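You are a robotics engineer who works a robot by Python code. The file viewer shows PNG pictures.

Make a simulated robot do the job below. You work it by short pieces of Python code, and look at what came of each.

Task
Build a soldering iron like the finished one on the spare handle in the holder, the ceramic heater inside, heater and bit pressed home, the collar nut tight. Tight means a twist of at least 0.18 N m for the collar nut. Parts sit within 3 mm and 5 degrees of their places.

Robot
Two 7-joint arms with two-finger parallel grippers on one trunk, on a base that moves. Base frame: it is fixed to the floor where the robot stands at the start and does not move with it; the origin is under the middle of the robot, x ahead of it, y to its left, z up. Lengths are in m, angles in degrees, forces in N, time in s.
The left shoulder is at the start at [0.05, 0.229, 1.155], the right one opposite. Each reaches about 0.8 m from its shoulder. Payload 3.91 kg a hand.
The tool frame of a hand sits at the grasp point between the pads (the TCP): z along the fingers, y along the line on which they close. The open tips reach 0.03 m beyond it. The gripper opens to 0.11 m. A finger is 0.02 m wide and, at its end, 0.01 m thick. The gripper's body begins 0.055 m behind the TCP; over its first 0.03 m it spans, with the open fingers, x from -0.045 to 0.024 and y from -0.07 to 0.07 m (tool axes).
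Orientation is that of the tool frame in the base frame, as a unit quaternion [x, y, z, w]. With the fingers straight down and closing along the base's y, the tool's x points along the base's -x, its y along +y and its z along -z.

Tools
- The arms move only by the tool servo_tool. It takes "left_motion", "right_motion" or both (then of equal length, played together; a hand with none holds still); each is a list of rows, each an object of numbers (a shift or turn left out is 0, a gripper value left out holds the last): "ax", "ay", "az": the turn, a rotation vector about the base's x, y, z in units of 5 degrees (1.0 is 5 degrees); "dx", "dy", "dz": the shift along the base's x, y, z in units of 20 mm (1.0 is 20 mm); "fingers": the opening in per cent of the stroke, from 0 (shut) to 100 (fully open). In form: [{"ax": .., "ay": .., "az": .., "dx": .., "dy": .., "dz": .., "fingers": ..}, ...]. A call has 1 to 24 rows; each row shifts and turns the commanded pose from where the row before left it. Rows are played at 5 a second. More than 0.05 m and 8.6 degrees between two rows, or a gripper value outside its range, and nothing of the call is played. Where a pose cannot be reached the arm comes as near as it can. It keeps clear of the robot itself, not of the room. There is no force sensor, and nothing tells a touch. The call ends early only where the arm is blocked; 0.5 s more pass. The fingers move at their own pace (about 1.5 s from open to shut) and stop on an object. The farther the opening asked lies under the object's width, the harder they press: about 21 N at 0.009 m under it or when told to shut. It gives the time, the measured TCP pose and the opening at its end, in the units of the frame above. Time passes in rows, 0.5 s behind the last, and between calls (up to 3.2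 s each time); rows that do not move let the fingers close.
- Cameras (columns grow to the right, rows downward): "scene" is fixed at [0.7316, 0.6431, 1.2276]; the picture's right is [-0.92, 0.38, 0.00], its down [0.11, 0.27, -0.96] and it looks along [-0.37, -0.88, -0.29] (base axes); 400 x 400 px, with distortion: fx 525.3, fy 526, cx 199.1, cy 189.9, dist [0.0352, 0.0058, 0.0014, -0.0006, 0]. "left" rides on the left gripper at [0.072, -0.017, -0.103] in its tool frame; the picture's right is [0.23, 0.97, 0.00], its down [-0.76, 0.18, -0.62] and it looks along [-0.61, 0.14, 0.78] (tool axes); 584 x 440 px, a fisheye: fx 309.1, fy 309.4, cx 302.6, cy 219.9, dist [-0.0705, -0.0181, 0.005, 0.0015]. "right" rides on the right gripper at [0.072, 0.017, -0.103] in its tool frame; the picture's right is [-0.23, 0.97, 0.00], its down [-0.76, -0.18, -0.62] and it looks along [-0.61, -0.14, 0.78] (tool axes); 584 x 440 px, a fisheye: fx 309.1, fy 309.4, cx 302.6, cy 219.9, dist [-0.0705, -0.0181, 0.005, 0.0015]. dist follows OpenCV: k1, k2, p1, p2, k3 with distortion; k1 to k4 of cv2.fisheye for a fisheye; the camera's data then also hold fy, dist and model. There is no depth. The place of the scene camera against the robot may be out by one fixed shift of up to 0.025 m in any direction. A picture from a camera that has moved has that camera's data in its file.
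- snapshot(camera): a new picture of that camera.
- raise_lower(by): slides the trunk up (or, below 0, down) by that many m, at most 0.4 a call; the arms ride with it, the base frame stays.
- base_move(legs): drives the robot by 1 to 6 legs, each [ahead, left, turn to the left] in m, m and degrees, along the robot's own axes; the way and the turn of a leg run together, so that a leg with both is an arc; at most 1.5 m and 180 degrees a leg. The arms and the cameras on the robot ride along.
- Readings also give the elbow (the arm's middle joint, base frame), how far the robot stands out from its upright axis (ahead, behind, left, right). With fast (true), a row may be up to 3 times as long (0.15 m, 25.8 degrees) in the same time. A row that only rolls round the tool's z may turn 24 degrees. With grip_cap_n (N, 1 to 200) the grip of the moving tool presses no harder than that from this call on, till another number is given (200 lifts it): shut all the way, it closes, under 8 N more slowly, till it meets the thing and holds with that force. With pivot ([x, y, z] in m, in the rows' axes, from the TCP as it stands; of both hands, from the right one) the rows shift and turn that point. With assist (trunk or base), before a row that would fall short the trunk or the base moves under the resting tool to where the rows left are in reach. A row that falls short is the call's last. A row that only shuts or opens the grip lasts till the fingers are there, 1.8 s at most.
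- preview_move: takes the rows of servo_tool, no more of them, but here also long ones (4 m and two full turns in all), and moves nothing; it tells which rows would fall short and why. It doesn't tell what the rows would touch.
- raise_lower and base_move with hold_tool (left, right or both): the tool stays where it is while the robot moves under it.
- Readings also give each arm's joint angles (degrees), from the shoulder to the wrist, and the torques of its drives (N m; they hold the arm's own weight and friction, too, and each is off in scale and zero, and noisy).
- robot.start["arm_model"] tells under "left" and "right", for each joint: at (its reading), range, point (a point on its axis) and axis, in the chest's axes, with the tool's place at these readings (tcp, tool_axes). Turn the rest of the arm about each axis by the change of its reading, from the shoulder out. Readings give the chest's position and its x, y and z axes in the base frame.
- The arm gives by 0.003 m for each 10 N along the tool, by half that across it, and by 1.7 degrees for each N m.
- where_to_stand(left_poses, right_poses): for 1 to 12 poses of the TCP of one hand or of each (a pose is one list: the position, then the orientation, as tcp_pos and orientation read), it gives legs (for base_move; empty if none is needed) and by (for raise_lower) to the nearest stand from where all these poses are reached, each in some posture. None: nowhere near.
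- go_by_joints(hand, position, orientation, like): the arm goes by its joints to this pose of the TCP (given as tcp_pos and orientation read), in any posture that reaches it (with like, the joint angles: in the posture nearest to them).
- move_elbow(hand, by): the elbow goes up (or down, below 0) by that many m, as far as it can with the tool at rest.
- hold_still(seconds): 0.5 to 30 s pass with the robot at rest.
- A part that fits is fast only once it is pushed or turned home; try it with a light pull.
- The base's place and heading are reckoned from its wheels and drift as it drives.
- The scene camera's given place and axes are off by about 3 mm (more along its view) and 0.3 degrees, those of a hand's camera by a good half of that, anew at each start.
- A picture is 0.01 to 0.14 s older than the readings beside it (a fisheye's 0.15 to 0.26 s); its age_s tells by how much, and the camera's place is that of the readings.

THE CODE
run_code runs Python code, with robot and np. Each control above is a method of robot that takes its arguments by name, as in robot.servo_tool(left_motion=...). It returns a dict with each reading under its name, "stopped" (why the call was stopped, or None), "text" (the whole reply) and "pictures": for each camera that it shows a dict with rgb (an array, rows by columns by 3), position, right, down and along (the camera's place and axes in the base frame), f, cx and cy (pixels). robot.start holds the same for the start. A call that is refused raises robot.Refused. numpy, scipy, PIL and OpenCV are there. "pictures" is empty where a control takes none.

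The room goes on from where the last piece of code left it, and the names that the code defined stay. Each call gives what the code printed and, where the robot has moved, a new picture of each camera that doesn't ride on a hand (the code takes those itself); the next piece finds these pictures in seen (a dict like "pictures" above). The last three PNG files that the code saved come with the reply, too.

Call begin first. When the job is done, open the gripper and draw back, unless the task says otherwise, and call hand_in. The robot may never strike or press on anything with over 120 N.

Request:
begin()

```text
The code runs in /workdir/runs/start0.
time_s: 0.0
left_tcp_pos: [0.4918, 0.2322, 1.1999]
left_orientation: [-0.001, 1.0, 0.0, 0.0]
left_gripper_width: 0.11
left_joint angles: [112.9, 38.3, -81.9, 77.7, -75.9, 115.2, -136.1]
left_joint torques: [12.76, -1.72, 5.03, -0.95, -0.04, -0.07, 0.1]
left_elbow: [0.2829, 0.4051, 1.2571]
right_tcp_pos: [0.319, -0.1503, 1.1362]
right_orientation: [0.0, 1.0, 0.0, 0.0]
right_gripper_width: 0.1099
right_joint angles: [96.2, 40.8, -60.0, 122.6, -66.0, 115.2, -91.4]
right_joint torques: [10.17, -0.53, 4.32, -2.17, -0.06, -0.01, -0.05]
right_elbow: [0.2958, -0.4169, 1.1913]
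trunk travel left (down, up): [-0.375, 0.128]
robot x, y, heading: [0.0028, 0.0026, 0.0]
stands out: [0.54, 0.295, 0.472, 0.488]
chest position: [0.0009, 0.0, 1.155]
chest axes: [[1.0, 0.0, 0.0], [0.0, 1.0, 0.0], [0.0, 0.0, 1.0]]
at 0 s; pictures: scene
```

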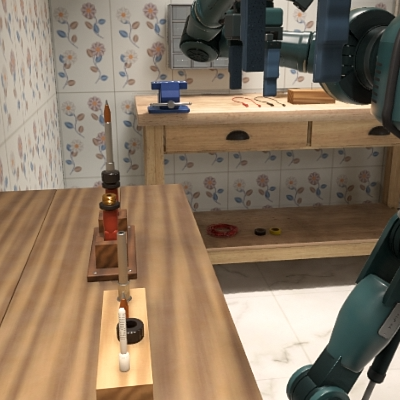

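```python
from PIL import Image
import cv2, json
print({k:v for k,v in robot.start.items() if k not in('pictures','text')})
def save(p,name,s=2):
    im=Image.fromarray(p['rgb'].astype(np.uint8))
    im=im.resize((int(im.width*s),int(im.height*s)),Image.LANCZOS); im.save(name)
P={}
for c in ['scene','left','right']:
    r=robot.snapshot(camera=c)
    p=r['pictures'][c]; P[c]=p
    print({k:v for k,v in p.items() if k!='rgb'})
    save(p,c+'.png',2 if c!='scene' else 2.5)
print(r['text'])
```

```text
{'stopped': None, 'time_s': 0.0, 'left_tcp_pos': [0.4918, 0.2322, 1.1999], 'left_orientation': [-0.001, 1.0, 0.0, 0.0], 'left_gripper_width': 0.11, 'left_joint angles': [112.9, 38.3, -81.9, 77.7, -75.9, 115.2, -136.1], 'left_joint torques': [12.76, -1.72, 5.03, -0.95, -0.04, -0.07, 0.1], 'left_elbow': [0.2829, 0.4051, 1.2571], 'right_tcp_pos': [0.319, -0.1503, 1.1362], 'right_orientation': [0.0, 1.0, 0.0, 0.0], 'right_gripper_width': 0.1099, 'right_joint angles': [96.2, 40.8, -60.0, 122.6, -66.0, 115.2, -91.4], 'right_joint torques': [10.17, -0.53, 4.32, -2.17, -0.06, -0.01, -0.05], 'right_elbow': [0.2958, -0.4169, 1.1913], 'trunk travel left (down, up)': [-0.375, 0.128], 'robot x, y, heading': [0.0028, 0.0026, 0.0], 'stands out': [0.54, 0.295, 0.472, 0.488], 'chest position': [0.0009, 0.0, 1.155], 'chest axes': [[1.0, 0.0, 0.0], [0.0, 1.0, 0.0], [0.0, 0.0, 1.0]], 'arm_model': {'left': {'at': [112.9, 38.33, -81.89, 77.72, -75.9, 115.16, -136.07], 'range': [[-66.0, 170.0], [-23.0, 147.0], [-147.0, 147.0], [2.0, 144.0], [-164.0, 164.0], [-115.0, 115.0], [-172.0, 172.0]], 'point': [[0.05, 0.1646, 0.0], [0.05, 0.229, 0.0], [0.1172, 0.2867, 0.0284], [0.2842, 0.4057, 0.102], [0.3588, 0.3609, 0.1473], [0.492, 0.233, 0.2341], [0.492, 0.233, 0.1791]], 'axis': [[0.0, -1.0, 0.0], [-0.3892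, 0.0, 0.9212], [-0.7227, -0.6201, -0.3053], [0.4659, -0.1107, -0.8779], [-0.6526, 0.627, -0.4254], [0.693, 0.7209, -0.0006], [0.0003, 0.0007, 1.0]], 'slides': [False, False, False, False, False, False, False], 'tcp': [0.4919, 0.2329, 0.0441], 'tool_axes': [[-1.0, -0.0011, 0.0003], [-0.0011, 1.0, -0.0007], [-0.0003, -0.0007, -1.0]]}, 'right': {'at': [96.15, 40.79, -60.05, 122.65, -65.95, 115.16, -91.43], 'range': [[-66.0, 170.0], [-23.0, 147.0], [-147.0, 147.0], [2.0, 144.0], [-164.0, 164.0], [-115.0, 115.0], [-172.0, 172.0]], 'point': [[0.05, -0.1646, 0.0], [0.05, -0.229, 0.0], [0.12, -0.2898, 0.0075], [0.2935, -0.4184, 0.0363], [0.3139, -0.3354, 0.0845], [0.3185, -0.1509, 0.1713], [0.3185, -0.1509, 0.1163]], 'axis': [[0.0, -1.0, 0.0], [0.1072, 0.0, -0.9942], [0.7528, -0.6532, 0.0812], [-0.4171, -0.378, 0.8265], [0.0227, 0.9048, 0.4253], [-0.9997, 0.025, 0.0], [0.0, 0.0001, -1.0]], 'slides': [False, False, False, False, False, False, False], 'tcp': [0.3185, -0.1509, -0.0187], 'tool_axes': [[-1.0, 0.0001, 0.0], [0.0001, 1.0, 0.0001], [0.0, 0.0001, -1.0]]}}}
{'position': array([0.7316, 0.6431, 1.2276]), 'right': array([-0.9238,  0.3828,  0.    ]), 'down': array([ 0.1104,  0.2665, -0.9575]), 'along': array([-0.3665, -0.8846, -0.2885]), 'f': 525.3, 'cx': 199.1, 'cy': 189.9, 'fy': 526.0, 'dist': array([ 0.0352,  0.0058,  0.0014, -0.0006,  0.    ]), 'model': 'radial', 'age_s': 0.053}
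{'position': array([0.4197, 0.2165, 1.3027]), 'right': array([-2.285e-01,  9.736e-01,  5.000e-04]), 'down': array([0.7619, 0.1786, 0.6227]), 'along': array([ 0.6061,  0.1427, -0.7824]), 'f': 309.1, 'cx': 302.6, 'cy': 219.9, 'fy': 309.4, 'dist': array([-0.0705, -0.0181,  0.005 ,  0.0015]), 'model': 'fisheye', 'age_s': 0.233}
{'position': array([ 0.2463, -0.1342,  1.2406]), 'right': array([ 2.275e-01,  9.737e-01, -9.000e-04]), 'down': array([ 0.7624, -0.1776,  0.6222]), 'along': array([ 0.6058, -0.1422, -0.7829]), 'f': 309.1, 'cx': 302.6, 'cy': 219.9, 'fy': 309.4, 'dist': array([-0.0705, -0.0181,  0.005 ,  0.0015]), 'model': 'fisheye', 'age_s': 0.201}
taken
at 0 s; pictures: scene.png, left.png, right.png
```

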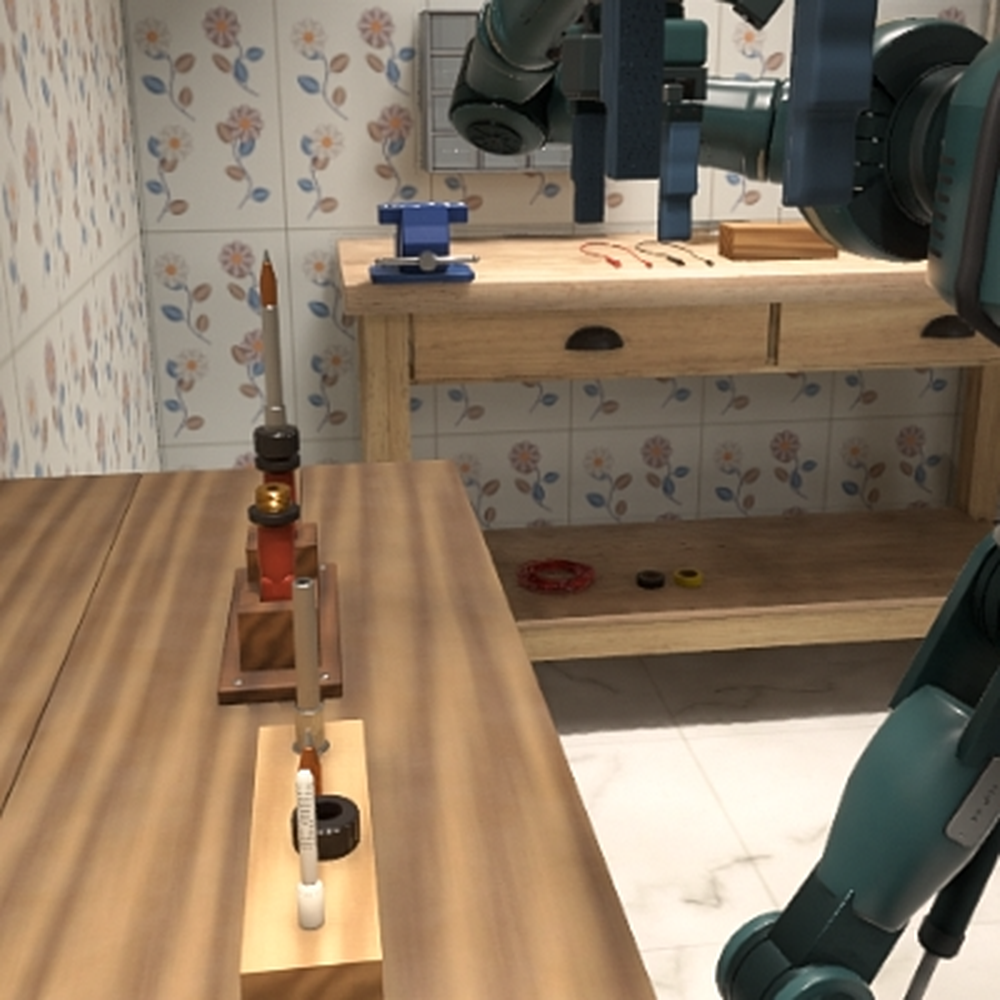

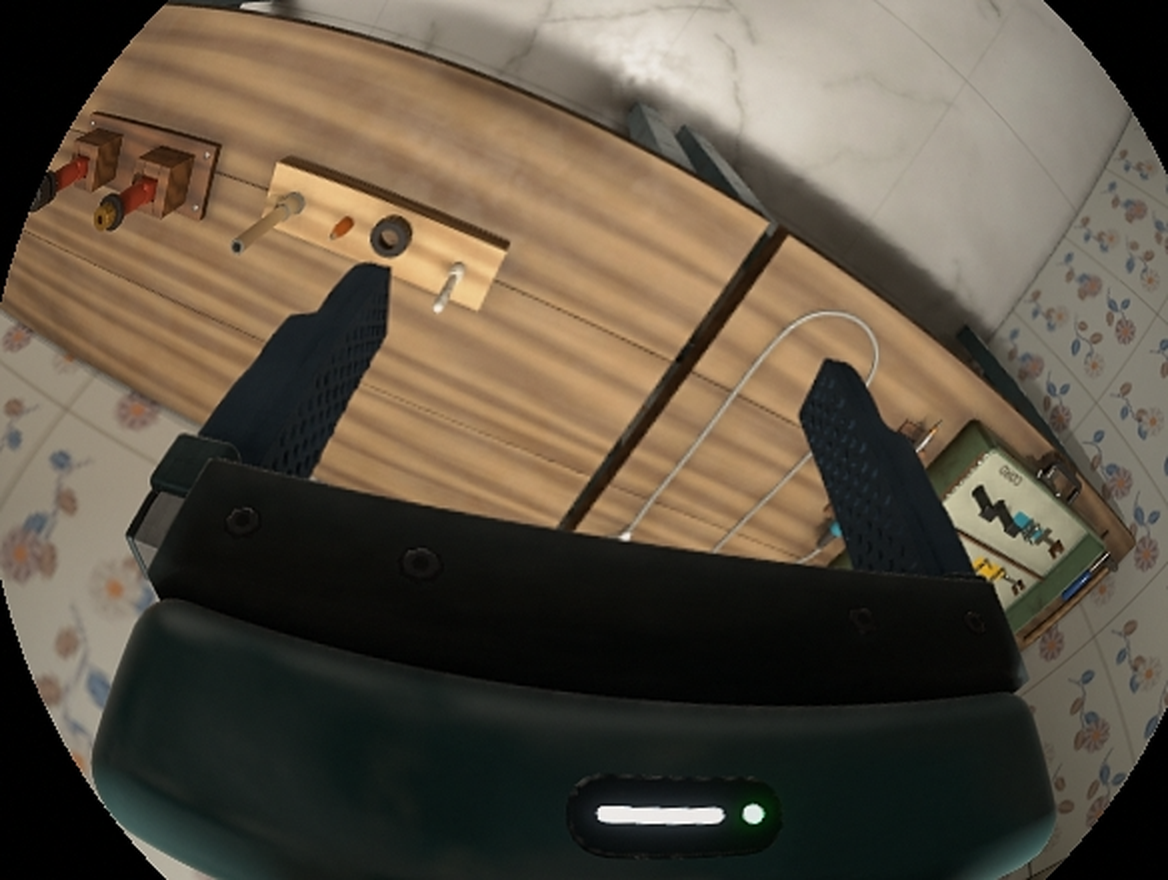

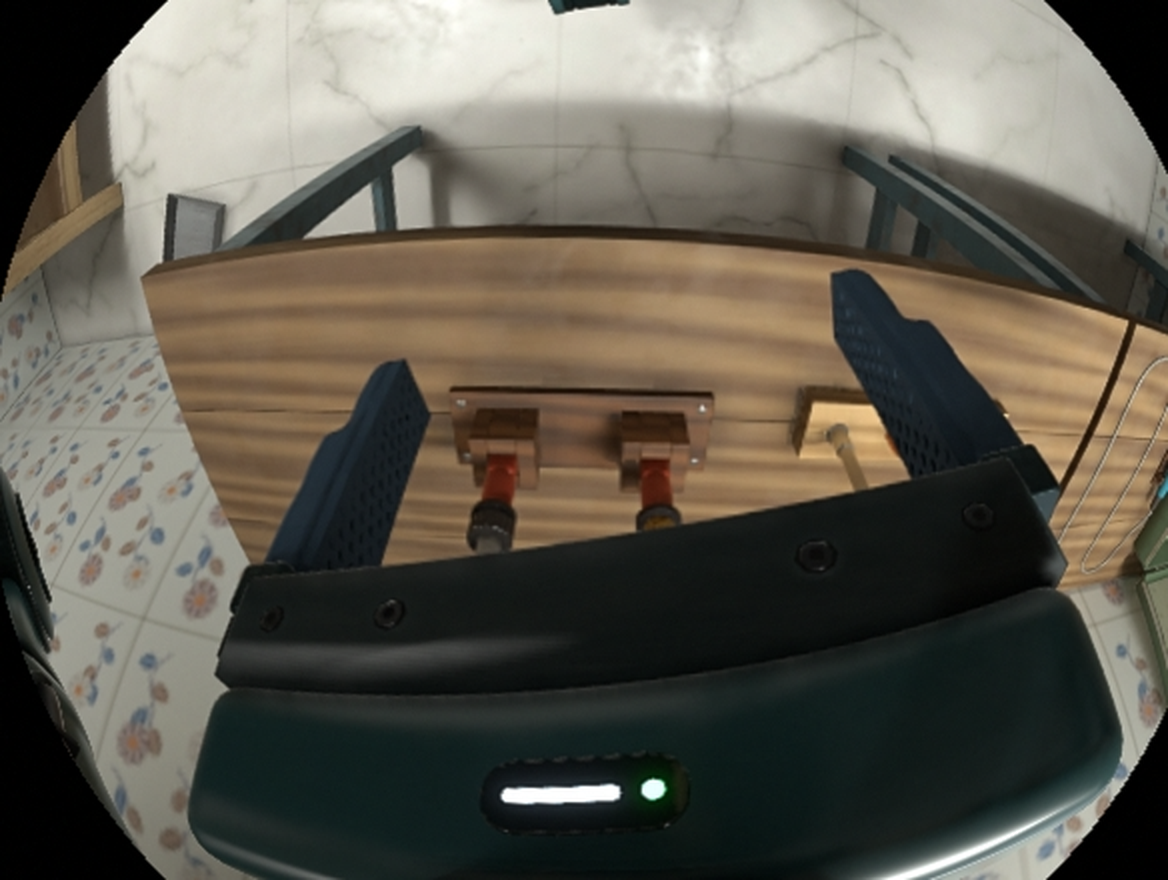

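```python
from scipy.spatial.transform import Rotation as Rot
from scipy.optimize import least_squares
np.set_printoptions(precision=4,suppress=True,linewidth=150)
def camR(p):
    R=np.array([p['right'],p['down'],p['along']],float).T
    u,s,vt=np.linalg.svd(R); return u@vt
def Kof(p): return np.array([[p['f'],0,p['cx']],[0,p['fy'],p['cy']],[0,0,1.]])
def ray(p,uv):
    uv=np.array(uv,float).reshape(-1,1,2)
    if p['model']=='fisheye': n=cv2.fisheye.undistortPoints(uv,Kof(p),np.array(p['dist'],float))
    else: n=cv2.undistortPoints(uv,Kof(p),np.array(p['dist'],float))
    d=np.c_[n.reshape(-1,2),np.ones(len(n))]@camR(p).T
    d/=np.linalg.norm(d,axis=1)[:,None]
    return d[0] if len(d)==1 else d
def proj(p,X):
    X=np.array(X,float); one=X.ndim==1
    c=(X.reshape(-1,3)-p['position'])@camR(p)
    k=p['dist']
    if p['model']=='fisheye':
        r=np.hypot(c[:,0],c[:,1])+1e-12; th=np.arctan2(r,c[:,2])
        td=th*(1+k[0]*th**2+k[1]*th**4+k[2]*th**6+k[3]*th**8)
        x=c[:,0]/r*td;y=c[:,1]/r*td
    else:
        a=c[:,0]/c[:,2];b=c[:,1]/c[:,2];r2=a*a+b*b
        g=1+k[0]*r2+k[1]*r2**2+k[4]*r2**3
        x=a*g+2*k[2]*a*b+k[3]*(r2+2*a*a); y=b*g+k[2]*(r2+2*b*b)+2*k[3]*a*b
    o=np.c_[x*p['f']+p['cx'],y*p['fy']+p['cy']]
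    return o[0] if one else o
def tri(obs):
    A=np.zeros((3,3));b=np.zeros(3)
    for p,uv in obs:
        d=ray(p,uv);M=np.eye(3)-np.outer(d,d);A+=M;b+=M@p['position']
    X=np.linalg.solve(A,b)
    return X,[np.round(proj(p,X)-np.array(uv),1).tolist() for p,uv in obs]
def onz(p,uv,z):
    d=ray(p,uv);return p['position']+d*(z-p['position'][2])/d[2]
def S(u,v,s): return ((u+.5)/s-.5,(v+.5)/s-.5)
pl,pr,ps=P['left'],P['right'],P['scene']
print('heater top',tri([(pl,S(438,308,2)),(ps,S(305,772,2.5))]))
print('sleeve top',tri([(pl,S(237,246,2)),(ps,S(305,582,2.5))]))
print('nut',tri([(pl,S(390,236,2)),(ps,S(327,810,2.5))]))
print('bit top',tri([(pl,S(333,238,2)),(ps,S(309,735,2.5))]))
print('spare top',tri([(pl,S(104,217,2)),(ps,S(273,490,2.5))]))
print('sleeve base',tri([(pl,S(293,203,2)),(ps,S(311,745,2.5)),(pr,S(836,433,2))]))
print('tray corner',tri([(pl,S(509,248,2)),(ps,S(382,962,2.5))]))
print('plate screw',tri([(pl,S(207,154,2)),(ps,S(325,676,2.5)),(pr,S(702,408,2))]))
print('plate screw',tri([(pl,S(195,208,2)),(ps,S(238,682,2.5)),(pr,S(694,461,2))]))
print('plate screw',tri([(ps,S(324,567,2.5)),(pr,S(461,402,2))]))
```

```text
heater top (array([0.615 , 0.1479, 0.9439]), [[-0.4, 0.5], [0.7, 0.4]])
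sleeve top (array([0.5757, 0.0039, 0.9716]), [[-1.0, 1.4], [1.4, 1.0]])
nut (array([0.5915, 0.0931, 0.8894]), [[-0.8, 0.9], [1.3, 0.7]])
bit top (array([0.5896, 0.0542, 0.9099]), [[-0.7, 0.9], [1.1, 0.6]])
spare top (array([ 0.5564, -0.1409,  0.9761]), [[-1.8, 3.0], [2.6, 2.1]])
sleeve base (array([ 0.5767, -0.0117,  0.8637]), [[-3.8, -2.1], [-1.5, 3.9], [3.2, 1.0]])
tray corner (array([0.594 , 0.1828, 0.868 ]), [[-0.2, 0.2], [0.4, 0.2]])
plate screw (array([ 0.5378, -0.12  ,  0.8502]), [[-3.7, -1.1], [-0.2, 4.0], [3.0, 1.4]])
plate screw (array([ 0.5915, -0.1341,  0.8498]), [[-3.5, -1.2], [-0.2, 4.1], [2.8, 1.5]])
plate screw (array([ 0.4843, -0.3064,  0.8574]), [[1.4, 1.0], [-0.5, 2.1]])
at 0 s; pictures: none, as the robot has not moved
```

```python
ST=dict(robot.start)
def upd(r):
    for k,v in r.items():
        if k not in('pictures','text'): ST[k]=v
    return r
def pose(h): return np.array(ST[h+'_tcp_pos'],float),Rot.from_quat(ST[h+'_orientation'])
CMD={h:pose(h) for h in('left','right')}
def mkrows(p0,R0,p1,R1,step=0.02,astep=6,n=None):
    dp=np.array(p1)-p0; rv=(R1*R0.inv()).as_rotvec(degrees=True)
    if n is None: n=max(1,int(np.ceil(max(np.linalg.norm(dp)/step,np.linalg.norm(rv)/astep)-1e-9)))
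    return [dict(dx=dp[0]/n/.02,dy=dp[1]/n/.02,dz=dp[2]/n/.02,ax=rv[0]/n/5,ay=rv[1]/n/5,az=rv[2]/n/5) for i in range(n)]
def rep(h):
    p,R=pose(h);pc,Rc=CMD[h]
    print(h,'t',ST['time_s'],'pos',p,'err mm',np.round((p-pc)*1e3,1),'rot err',np.round((R*Rc.inv()).as_rotvec(degrees=True),2),'w',ST[h+'_gripper_width'],'stop',ST['stopped'])
    print('   q',ST[h+'_joint angles'],'tq',ST[h+'_joint torques'])
def play(h,rows,**kw):
    for i in range(0,len(rows),24):
        ch=[{k:float(v) for k,v in r.items()} for r in rows[i:i+24]]
        r=upd(robot.servo_tool(**{h+'_motion':ch},**kw))
        if r['stopped']:
            print('STOPPED',r['text']); CMD[h]=pose(h); return False
    return True
def goto(h,p=None,R=None,f=None,step=0.02,astep=6,q=False,**kw):
    p0,R0=CMD[h]
    p=p0 if p is None else np.array(p,float); R=R0 if R is None else R
    rows=mkrows(p0,R0,p,R,step,astep)
    if f is not None: rows[0]['fingers']=f
    CMD[h]=(p,R)
    ok=play(h,rows,**kw)
    if not q: rep(h)
    return ok
def prev(h,p,R):
    p0,R0=CMD[h]
    rows=mkrows(p0,R0,p,R,0.03,8); 
    if len(rows)>24: rows=mkrows(p0,R0,p,R,n=24)
    r=robot.preview_move(**{h+'_motion':[{k:float(v) for k,v in r.items()} for r in rows]}); print(r['text']); return r
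DOWN=Rot.from_quat([0,1,0,0])
def ori(yaw=0,tilt=0,roll=0):
    # tilt 0: fingers down; tilt 90: fingers horizontal pointing along heading yaw; camera then is below (roll 0) or above (roll 180)
    return Rot.from_euler('z',yaw,degrees=True)*Rot.from_euler('y',-tilt,degrees=True)*DOWN*Rot.from_euler('z',roll,degrees=True)
SN={}
def snap(c,name=None,s=2):
    r=upd(robot.snapshot(camera=c)); p=r['pictures'][c]
    if c!='scene': p['tcp']=pose(c)
    if name: SN[name]=p; 
    if name and s: save(p,name+'.png',s)
    return p
def view(p,X,half=0.06,size=700,up=(0,0,1),name=None):
    # virtual pinhole view centred on X
    a=np.array(X,float)-p['position'];dist=np.linalg.norm(a);a/=dist
    r=np.cross(a,up);r/=np.linalg.norm(r);d=np.cross(a,r)
    f=size/2/(half/dist)
    u,v=np.meshgrid(np.arange(size),np.arange(size))
    D=a+((u-size/2)/f)[...,None]*r+((v-size/2)/f)[...,None]*d
    uv=proj(p,p['position']+D.reshape(-1,3)).reshape(size,size,2).astype(np.float32)
    im=cv2.remap(p['rgb'].astype(np.uint8),uv[...,0],uv[...,1],cv2.INTER_CUBIC)
    q=dict(rgb=im,position=p['position'],right=r,down=d,along=a,f=f,fy=f,cx=size/2,cy=size/2,dist=np.zeros(5),model='radial')
    if name: Image.fromarray(im).save(name+'.png')
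    return q
print(ori(0,90,0).as_matrix())
print(tri([(ps,S(267,250,2.5)),(dict(ps,position=np.array([0.52,-0.27,2.]),right=[0,1,0],down=[1,0,0],along=[0,0,-1]),(199.1,189.9))]))
goto('left',[0.56,0.10,1.12],ori(-16,0,0))
snap('left','a1')
```

```text
[[-0.  0.  1.]
 [ 0.  1.  0.]
 [-1.  0. -0.]]
(array([ 0.5236, -0.2708,  1.1134]), [[2.2, -0.0], [-0.5, 2.1]])
left t 2.4 pos [0.56   0.1009 1.1184] err mm [ 0.   0.9 -1.6] rot err [ 0.15  0.21 -0.1 ] w 0.11 stop None
   q [109.0, 15.9, -94.9, 60.2, -74.2, 99.6, -151.1] tq [15.23, 0.43, 4.78, -1.06, -0.06, -0.16, 0.14]
at 2 s; pictures: scene, a1.png
```

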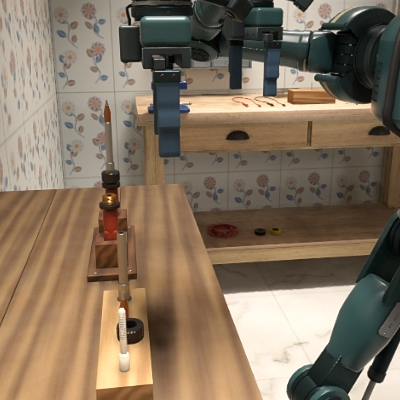

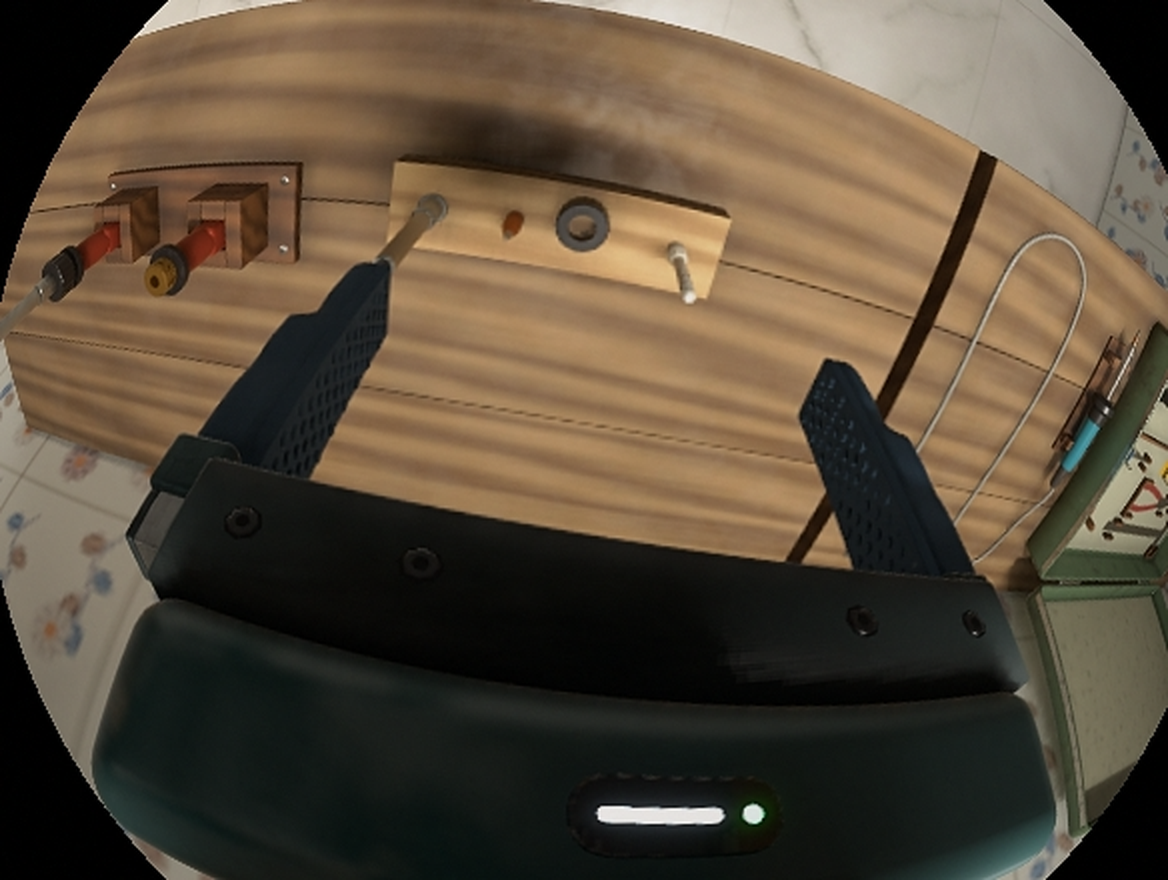

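```python
AM=robot.start['arm_model']
def fk(h,q,full=False):
    m=AM[h];R=np.eye(3);t=np.zeros(3);pts=[];axs=[]
    for i in range(7):
        a=np.array(m['axis'][i]);a=a/np.linalg.norm(a);pt=np.array(m['point'][i])
        pts.append(R@pt+t);axs.append(R@a)
        Ri=Rot.from_rotvec(a*np.radians(q[i]-m['at'][i])).as_matrix()
        t=R@(pt-Ri@pt)+t;R=R@Ri
    p=R@np.array(m['tcp'])+t;Rt=R@np.array(m['tool_axes']).T
    C=np.array(ST['chest axes']).T;c=np.array(ST['chest position'])
    if full: return C@p+c,C@Rt,np.array(pts)@C.T+c,np.array(axs)@C.T
    return C@p+c,C@Rt
def ik(h,p,R,q0=None,w=1e-4):
    q0=np.array(ST[h+'_joint angles'] if q0 is None else q0,float);rg=np.array(AM[h]['range'])
    def res(q):
        pp,RR=fk(h,q)
        return np.r_[(pp-p),0.2*(Rot.from_matrix(RR)*R.inv()).as_rotvec(),w*np.radians(q-q0)]
    s=least_squares(res,np.clip(q0,rg[:,0]+.1,rg[:,1]-.1),bounds=(rg[:,0],rg[:,1]))
    return s.x,np.linalg.norm(s.fun[:6])
print(fk('left',ST['left_joint angles']),pose('left')[0],ST['chest position'])
for h,p in(('left',[0.55,0.1,0.98]),('right',[0.5,-0.15,1.0])):
  for tilt,roll in((0,0),(0,180),(45,0),(90,0),(90,180),(60,180)):
    print(h,tilt,roll,*[np.round(x,3) for x in ik(h,np.array(p),ori(-16,tilt,roll))])
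print(tri([(pl,S(438,308,2)),(SN['a1'],S(689,297,2))]))
print(tri([(pl,S(390,236,2)),(SN['a1'],S(582,226,2))]))
print(tri([(pl,S(104,217,2)),(SN['a1'],S(157,281,2))]))
print(tri([(pl,S(207,154,2)),(SN['a1'],S(285,181,2)),(pr,S(702,408,2))]))
print(tri([(pl,S(195,208,2)),(SN['a1'],S(283,248,2)),(pr,S(694,461,2))]))
prev('left',[0.53,0.09,1.0],ori(-16,40,0));
```

```text
(array([0.5601, 0.1006, 1.1189]), array([[-0.9616,  0.2743, -0.0036],
       [ 0.2743,  0.9616,  0.002 ],
       [ 0.004 ,  0.0009, -1.    ]])) [0.56   0.1009 1.1184] [0.0003, -0.0002, 1.1574]
left 0 0 [  96.871   20.647  -99.094   72.302  -81.835   85.669 -145.162] 0.0
left 0 180 [ 111.096   15.281 -124.11    72.341  -60.58    71.449   29.937] 0.0
left 45 0 [  84.813   39.787  -91.757  109.659 -135.53    62.872 -114.69 ] 0.0
left 90 0 [  11.999   16.298  -19.895  111.932 -164.      27.707 -172.   ] 0.034
left 90 180 [  28.771   34.084  -50.792  112.74   -31.452  -41.307 -108.607] 0.0
left 60 180 [  91.082   41.225 -107.224  115.11    19.801  -55.493  -91.627] 0.0
right 0 0 [  85.036   33.561  -77.141   90.53   -94.092  100.115 -107.859] 0.0
right 0 180 [ 138.285    7.285 -147.     130.671 -139.412   34.708 -172.   ] 0.196
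right 45 0 [  85.247   38.437  -89.305  119.536 -139.114   94.896  -84.881] 0.0
right 90 0 [ 108.749   10.753 -144.576  120.668 -163.997  108.41   -33.073] 0.0
right 90 180 [ 122.874  -13.485 -147.     126.214 -128.877  104.352 -172.   ] 0.098
right 60 180 [ 146.405  -23.    -147.     134.303 -123.103   65.023 -172.   ] 0.106
(array([0.6298, 0.143 , 0.9157]), [[0.0, 0.2], [-0.1, -0.3]])
(array([0.6061, 0.0834, 0.8522]), [[0.1, 0.6], [-0.3, -0.7]])
(array([ 0.5754, -0.2027,  0.9158]), [[-0.7, -0.2], [1.1, 0.0]])
(array([ 0.5466, -0.1243,  0.833 ]), [[-0.6, 0.9], [0.7, -1.2], [-0.2, -0.0]])
(array([ 0.6001, -0.1383,  0.834 ]), [[-0.7, 0.1], [0.8, 0.1], [0.0, -0.3]])
every row is in reach
at 2 s; pictures: scene
```

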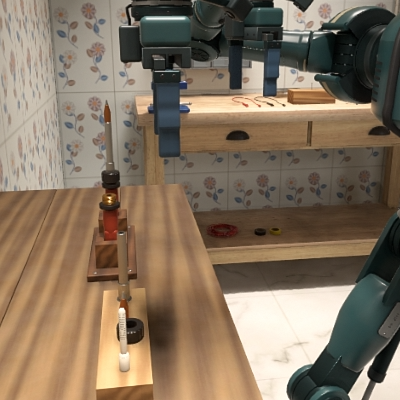

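```python
goto('left',[0.53,0.10,0.96],ori(-15,35,0))
p=snap('left','a2')
view(p,[0.605,0.07,0.89],0.11,1100,name='v1');
```

```text
left t 4.7 pos [0.5298 0.1006 0.959 ] err mm [-0.2  0.6 -1. ] rot err [0.01 0.03 0.07] w 0.11 stop None
   q [97.1, 36.5, -106.2, 108.2, -121.5, 60.0, -111.6] tq [12.59, -0.07, 5.73, 0.09, -0.6, -0.42, 0.03]
at 5 s; pictures: scene, a2.png, v1.png
```

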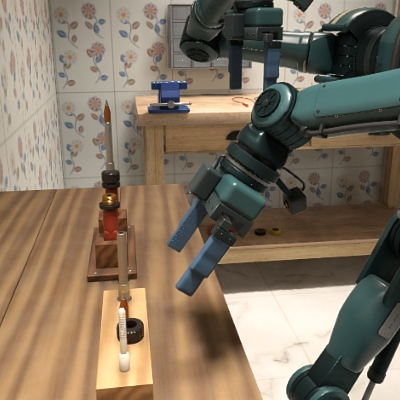

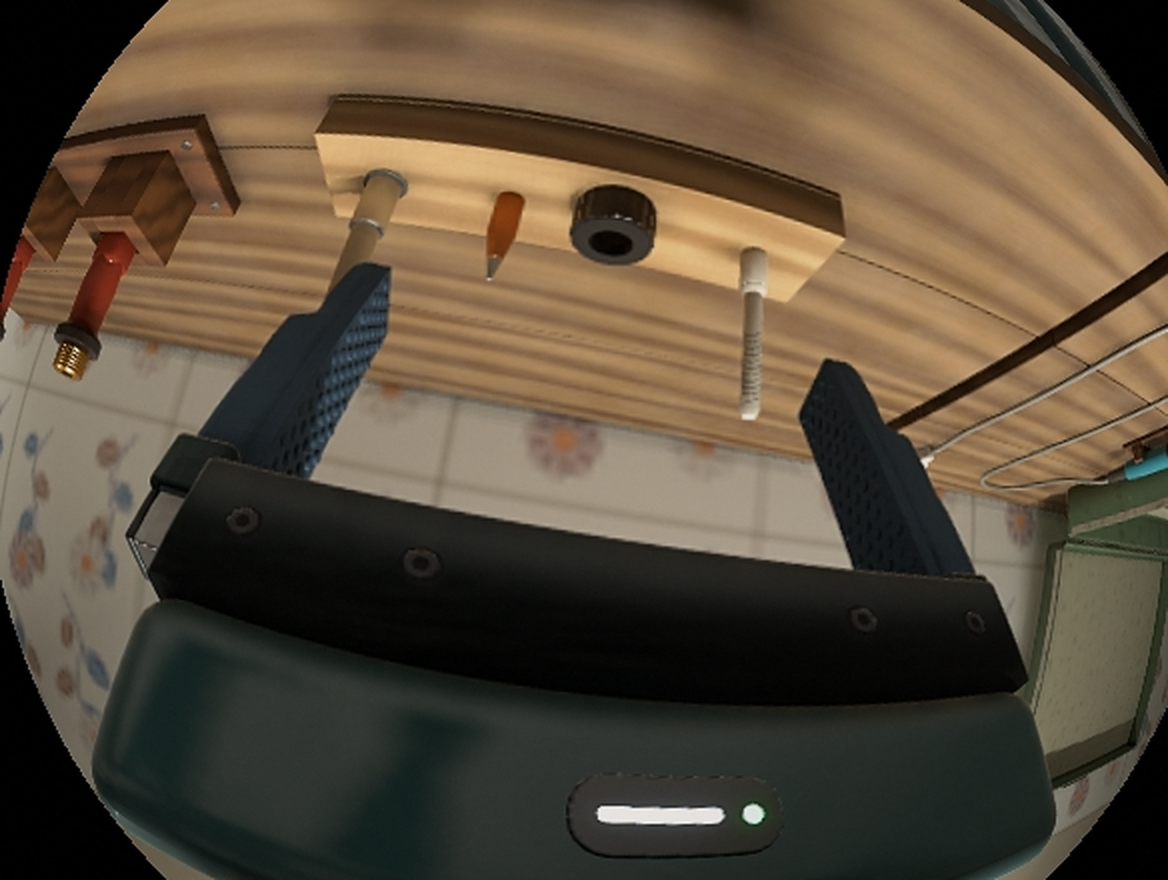

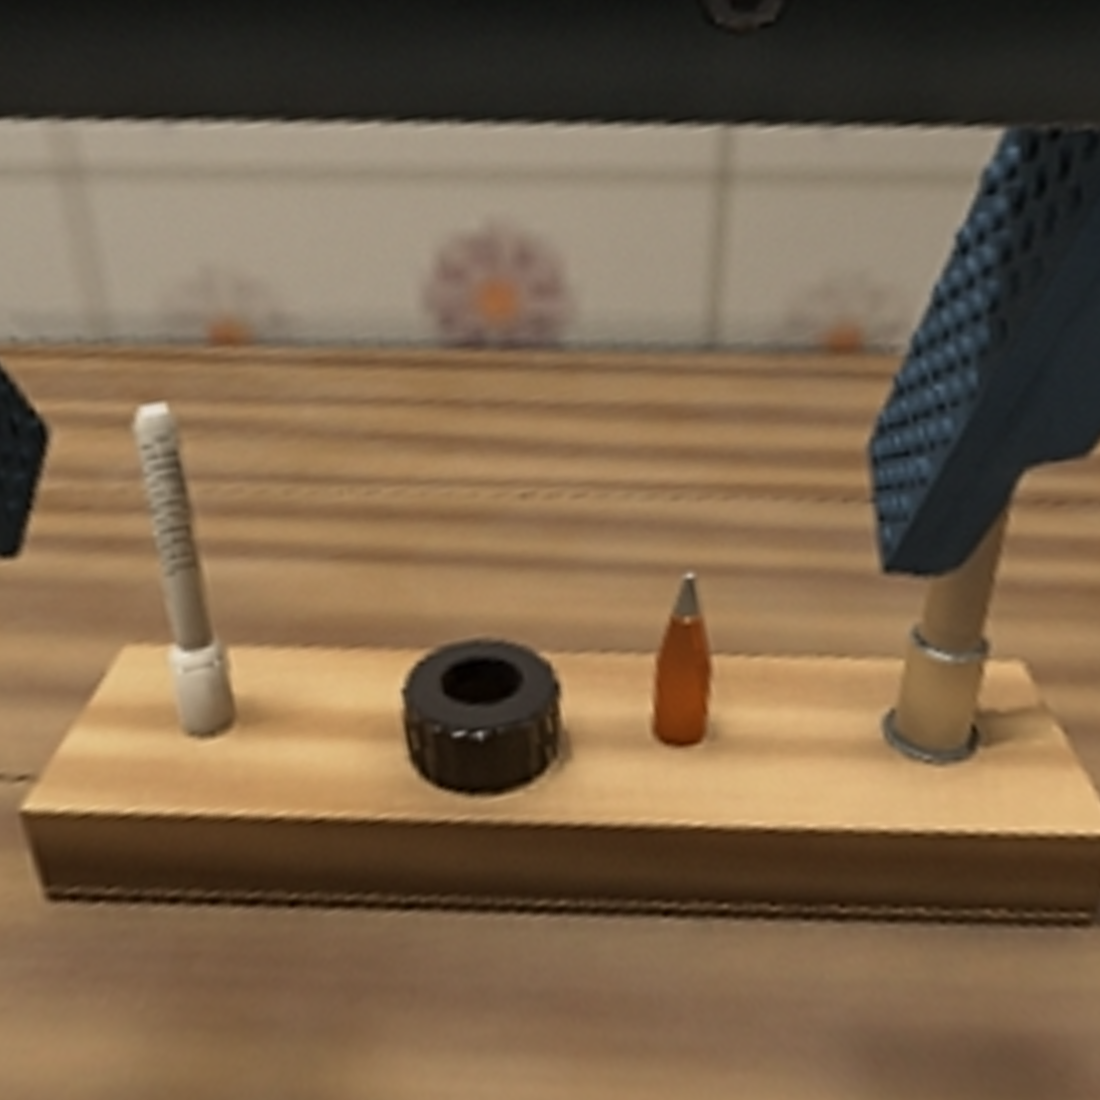

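```python
goto('left',[0.52,0.035,0.97],ori(-15,35,0))
p=snap('left','a3',0)
view(p,[0.59,0.0,0.90],0.08,900,name='v1');
goto('left',[0.50,0.16,1.0],ori(-15,35,0))
p=snap('left','a4',0)
prev('right',[0.44,-0.21,1.08],ori(-15,35,0));
```

```text
left t 5.9 pos [0.5205 0.0355 0.9683] err mm [ 0.5  0.5 -1.7] rot err [0.12 0.01 0.1 ] w 0.11 stop None
   q [97.1, 25.8, -103.8, 105.2, -120.9, 65.1, -105.5] tq [12.7, 0.62, 6.16, -0.16, -0.6, -0.27, 0.14]
left t 7.8 pos [0.5    0.1613 0.9992] err mm [ 0.   1.3 -0.8] rot err [ 0.05  0.02 -0.04] w 0.11 stop None
   q [102.3, 50.3, -104.8, 118.3, -116.2, 61.9, -118.4] tq [10.82, -1.05, 5.92, 0.0, -0.52, -0.24, 0.12]
every row is in reach
at 8 s; pictures: scene, v1.png
```

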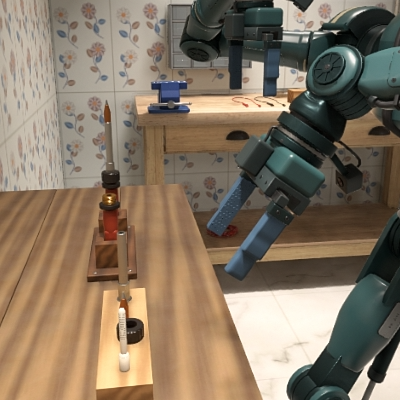

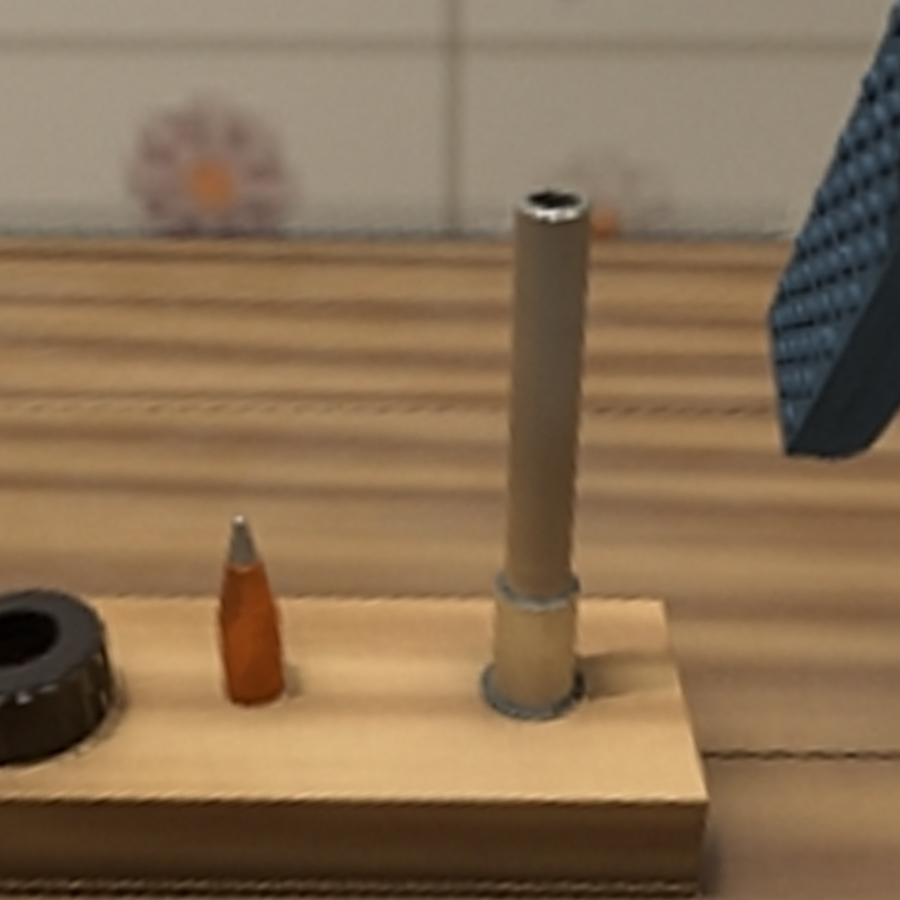

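```python
goto('right',[0.42,-0.25,1.09],ori(-15,35,0))
p=snap('right','b1')
view(p,[0.55,-0.25,1.0],0.13,1100,name='v1');
```

```text
right t 9.7 pos [ 0.4196 -0.2525  1.0896] err mm [-0.4 -2.5 -0.4] rot err [0.32 0.1  0.27] w 0.1099 stop None
   q [101.1, 63.5, -81.3, 133.2, -108.5, 95.9, -98.7] tq [7.87, -1.23, 4.99, -1.42, -0.61, -0.12, -0.03]
at 10 s; pictures: scene, b1.png, v1.png
```

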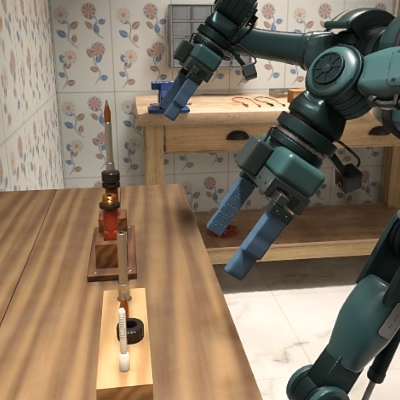

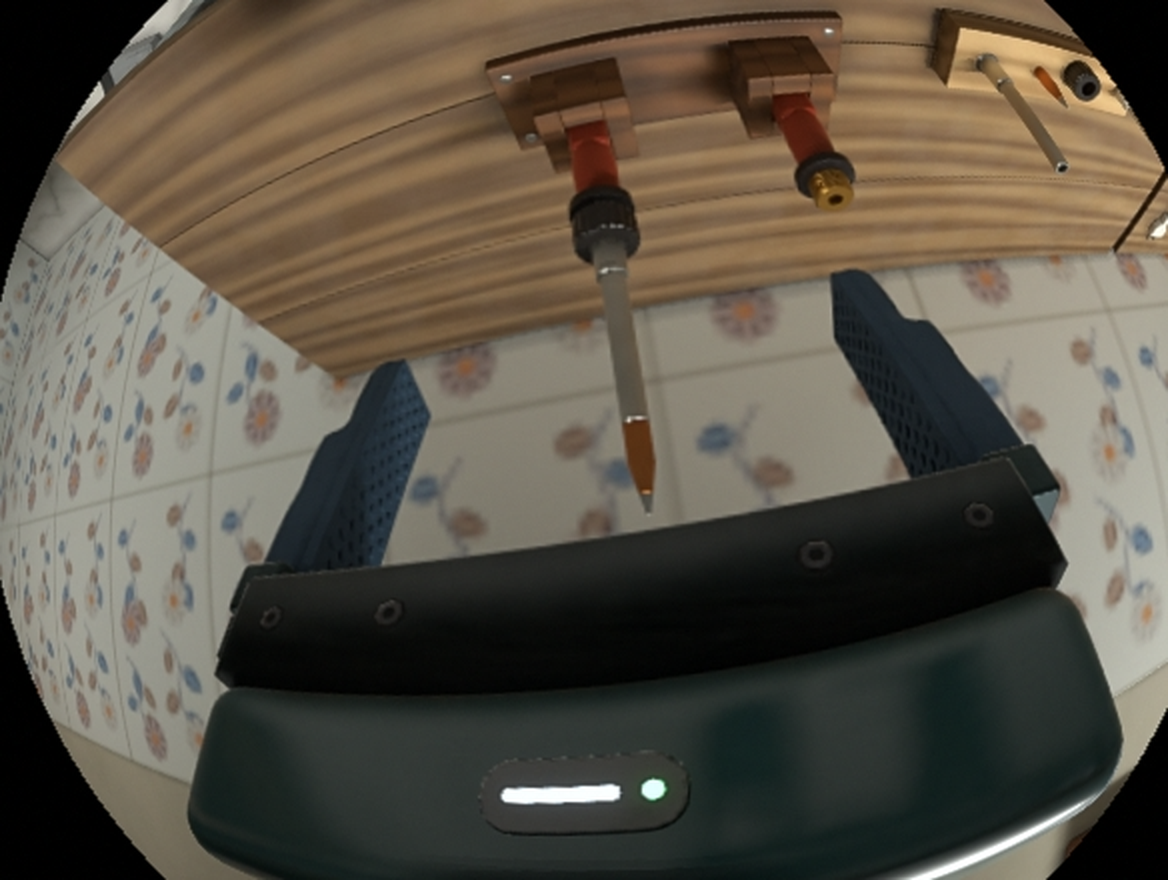

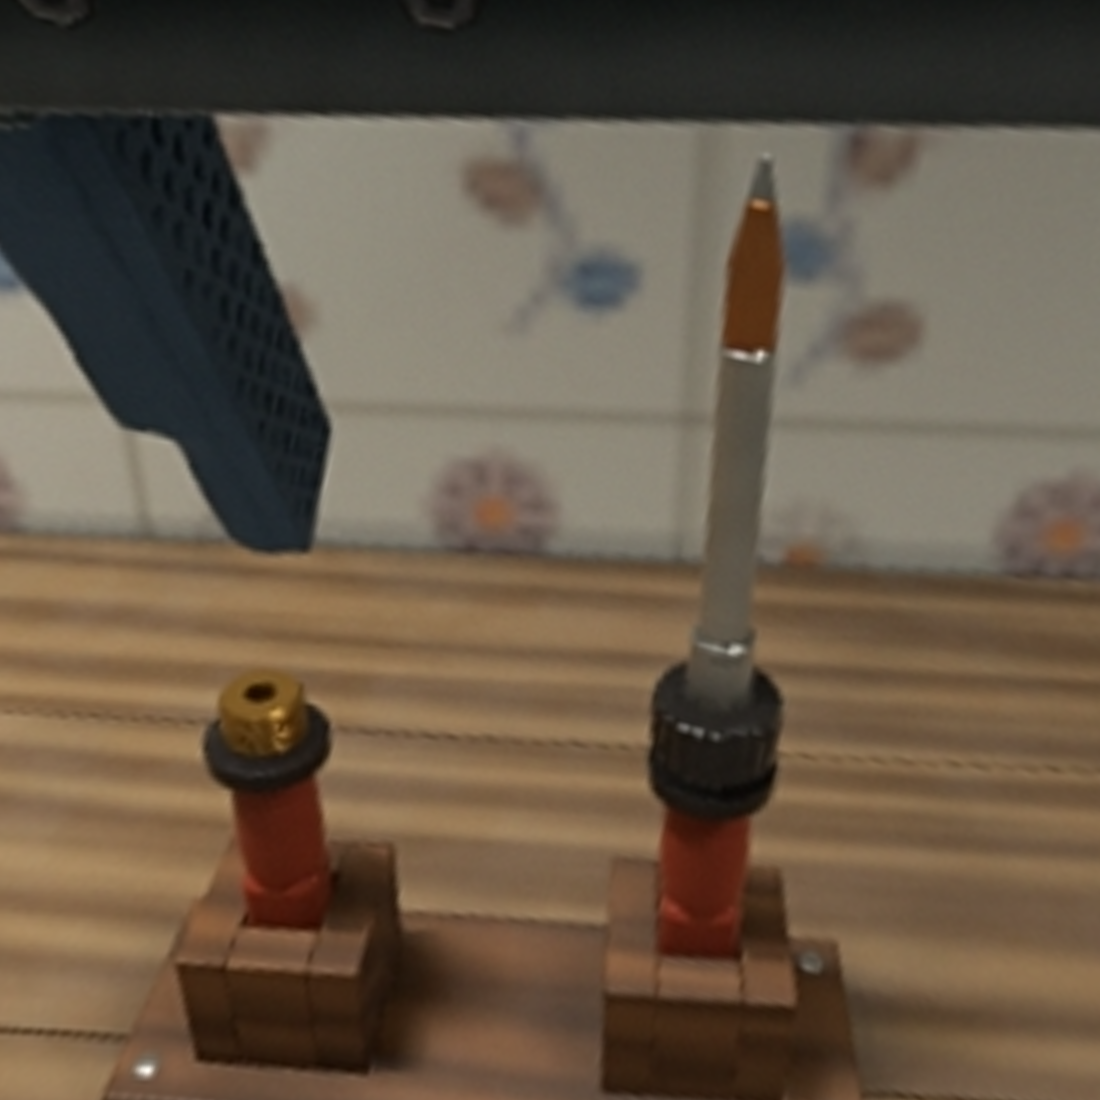

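```python
goto('right',[0.46,-0.235,0.99],ori(-15,42,0))
p=snap('right','b2',0)
view(p,[0.525,-0.27,1.0],0.07,900,name='v1');
goto('right',[0.50,-0.15,1.0],ori(-15,42,0))
p=snap('right','b3',0)
view(p,[0.555,-0.165,0.95],0.04,800,name='v2');
goto('right',[0.55,-0.15,1.02],ori(-15,10,0))
p=snap('right','b4',0)
view(p,[0.555,-0.165,0.95],0.04,800,name='v3');
```

```text
right t 11.3 pos [ 0.4597 -0.2365  0.9889] err mm [-0.3 -1.5 -1.1] rot err [-0.14 -0.08 -0.07] w 0.1099 stop None
   q [88.1, 58.5, -93.3, 131.2, -136.2, 86.4, -89.5] tq [9.58, 0.41, 5.08, 0.59, -0.62, -0.05, 0.0]
right t 12.8 pos [ 0.4998 -0.1502  0.9993] err mm [-0.2 -0.2 -0.7] rot err [-0.15  0.03 -0.33] w 0.1099 stop None
   q [88.7, 38.9, -91.4, 118.6, -133.8, 92.3, -85.5] tq [11.48, 0.23, 5.66, 0.16, -0.8, -0.02, -0.05]
right t 14.5 pos [ 0.5496 -0.1509  1.0201] err mm [-0.4 -0.9  0.1] rot err [ 0.16 -0.09 -0.09] w 0.1099 stop None
   q [91.0, 30.7, -82.1, 84.5, -99.2, 94.6, -112.2] tq [13.96, -0.82, 5.86, -0.3, -0.11, 0.05, -0.1]
at 14 s; pictures: scene, v1.png, v2.png, v3.png
```

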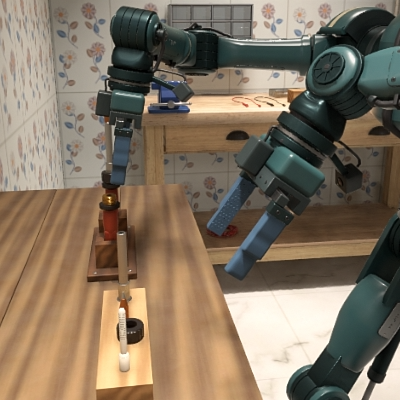

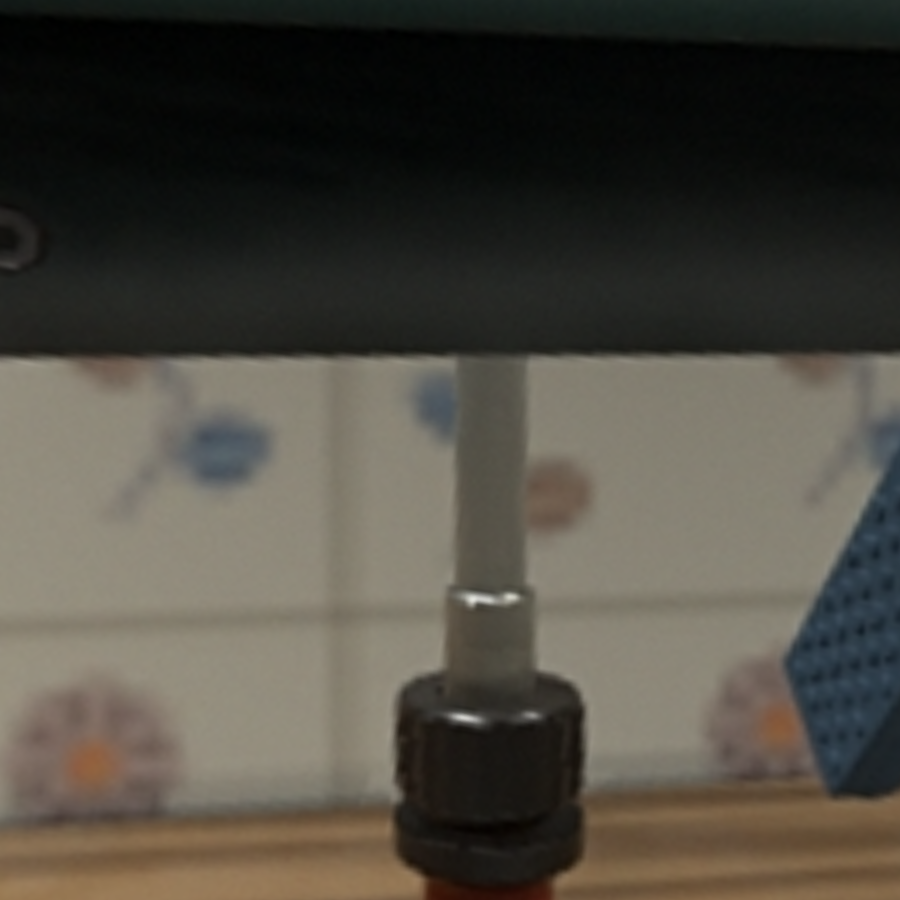

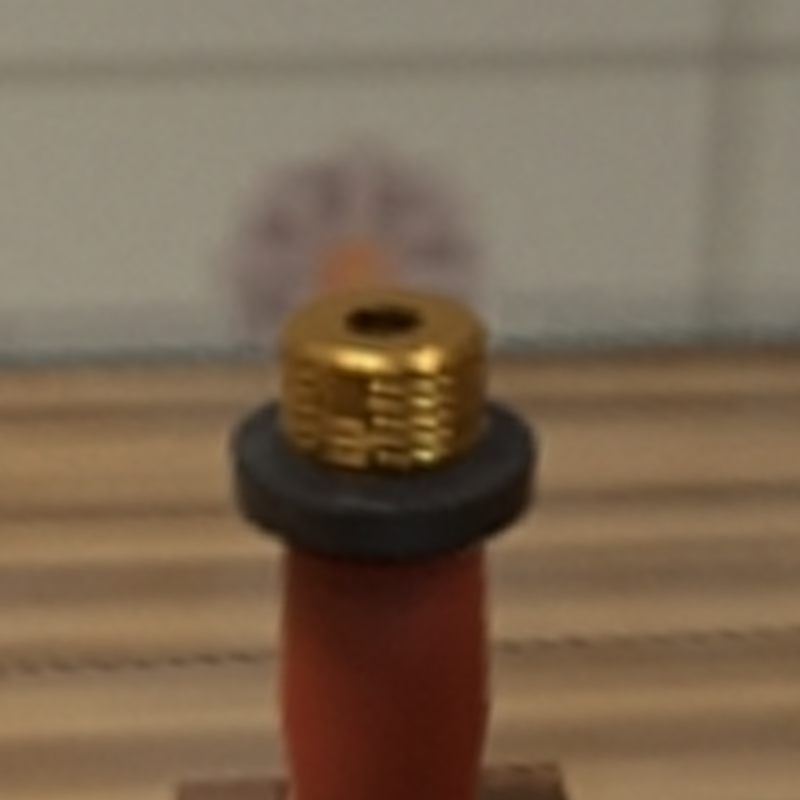

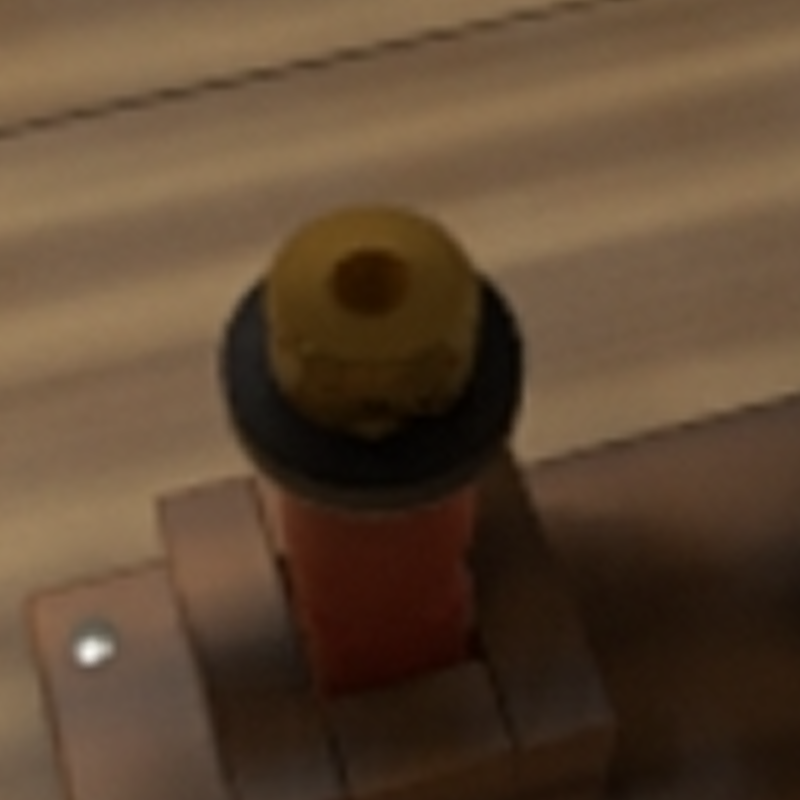

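```python
for k,p in SN.items():
    t,R=p['tcp']
    print(k,np.round(R.inv().apply(p['position']-t)*1e3,2),np.round((R.inv()*Rot.from_matrix(camR(p))).as_rotvec(degrees=True),3))
vb3=view(SN['b3'],[0.555,-0.165,0.95],0.04,800);vb4=view(SN['b4'],[0.555,-0.165,0.95],0.04,800);vb1=view(SN['b1'],[0.55,-0.25,1.0],0.13,1100)
print(tri([(vb3,(383,319)),(vb4,(371,282)),(vb1,(260,692))]))
print(tri([(vb3,(383,319)),(vb4,(371,282)),(vb1,(260,692)),(SN['a1'],S(157,281,2))]))
va2=view(SN['a2'],[0.605,0.07,0.89],0.11,1100);va3=view(SN['a3'],[0.59,0.0,0.90],0.08,900)
print('bit tip',tri([(va2,(689,574)),(va3,(239,517))]))
print('heater top',tri([(va2,(152,409)),(SN['a1'],S(689,297,2))]))
print('nut top',tri([(va2,(481,680)),(SN['a1'],S(582,226,2))]))
print('sleeve top',tri([(va3,(552,201)),(pl,S(237,246,2)),(SN['b1'],S(1062,166,2))]))
print('tray corner',tri([(va2,(21,810)),(SN['a1'],S(732,218,2))]))
print('tray corner',tri([(va3,(707,800)),(SN['a1'],S(395,162,2))]))
```

```text
a1 [  72.96  -17.97 -104.72] [-32.51  -25.719  73.642]
a2 [  74.41  -16.66 -101.47] [-32.631 -25.864  73.707]
a3 [  73.52  -17.19 -103.9 ] [-32.555 -25.726  73.717]
a4 [  72.9   -17.06 -104.2 ] [-32.496 -25.848  73.757]
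b1 [  73.03   16.39 -102.72] [-27.461 -34.69   98.624]
b2 [  71.6    17.87 -104.82] [-27.417 -34.514  98.73 ]
b3 [  71.73   15.96 -103.7 ] [-27.643 -34.44   98.601]
b4 [  71.97   17.29 -103.99] [-27.358 -34.459  98.68 ]
(array([ 0.5729, -0.1725,  0.9501]), [[24.5, 8.9], [0.3, -36.2], [-15.3, 8.7]])
(array([ 0.5681, -0.1713,  0.9523]), [[29.8, 6.9], [14.3, -12.2], [-22.0, 13.2], [-0.7, 3.2]])
bit tip (array([0.6152, 0.0364, 0.8753]), [[-0.6, -3.5], [0.7, 3.9]])
heater top (array([0.6294, 0.1432, 0.9173]), [[1.9, -0.1], [0.3, -0.0]])
nut top (array([0.604 , 0.0846, 0.8614]), [[2.0, -0.1], [0.3, 0.0]])
sleeve top (array([ 0.5905, -0.0163,  0.9445]), [[-6.1, -1.6], [-2.4, 2.6], [0.1, -3.9]])
tray corner (array([0.607 , 0.18  , 0.8425]), [[-2.7, 0.5], [-0.4, 0.1]])
tray corner (array([ 0.5505, -0.0358,  0.8437]), [[-8.9, 2.3], [-1.2, 0.1]])
at 14 s; pictures: none, as the robot has not moved
```

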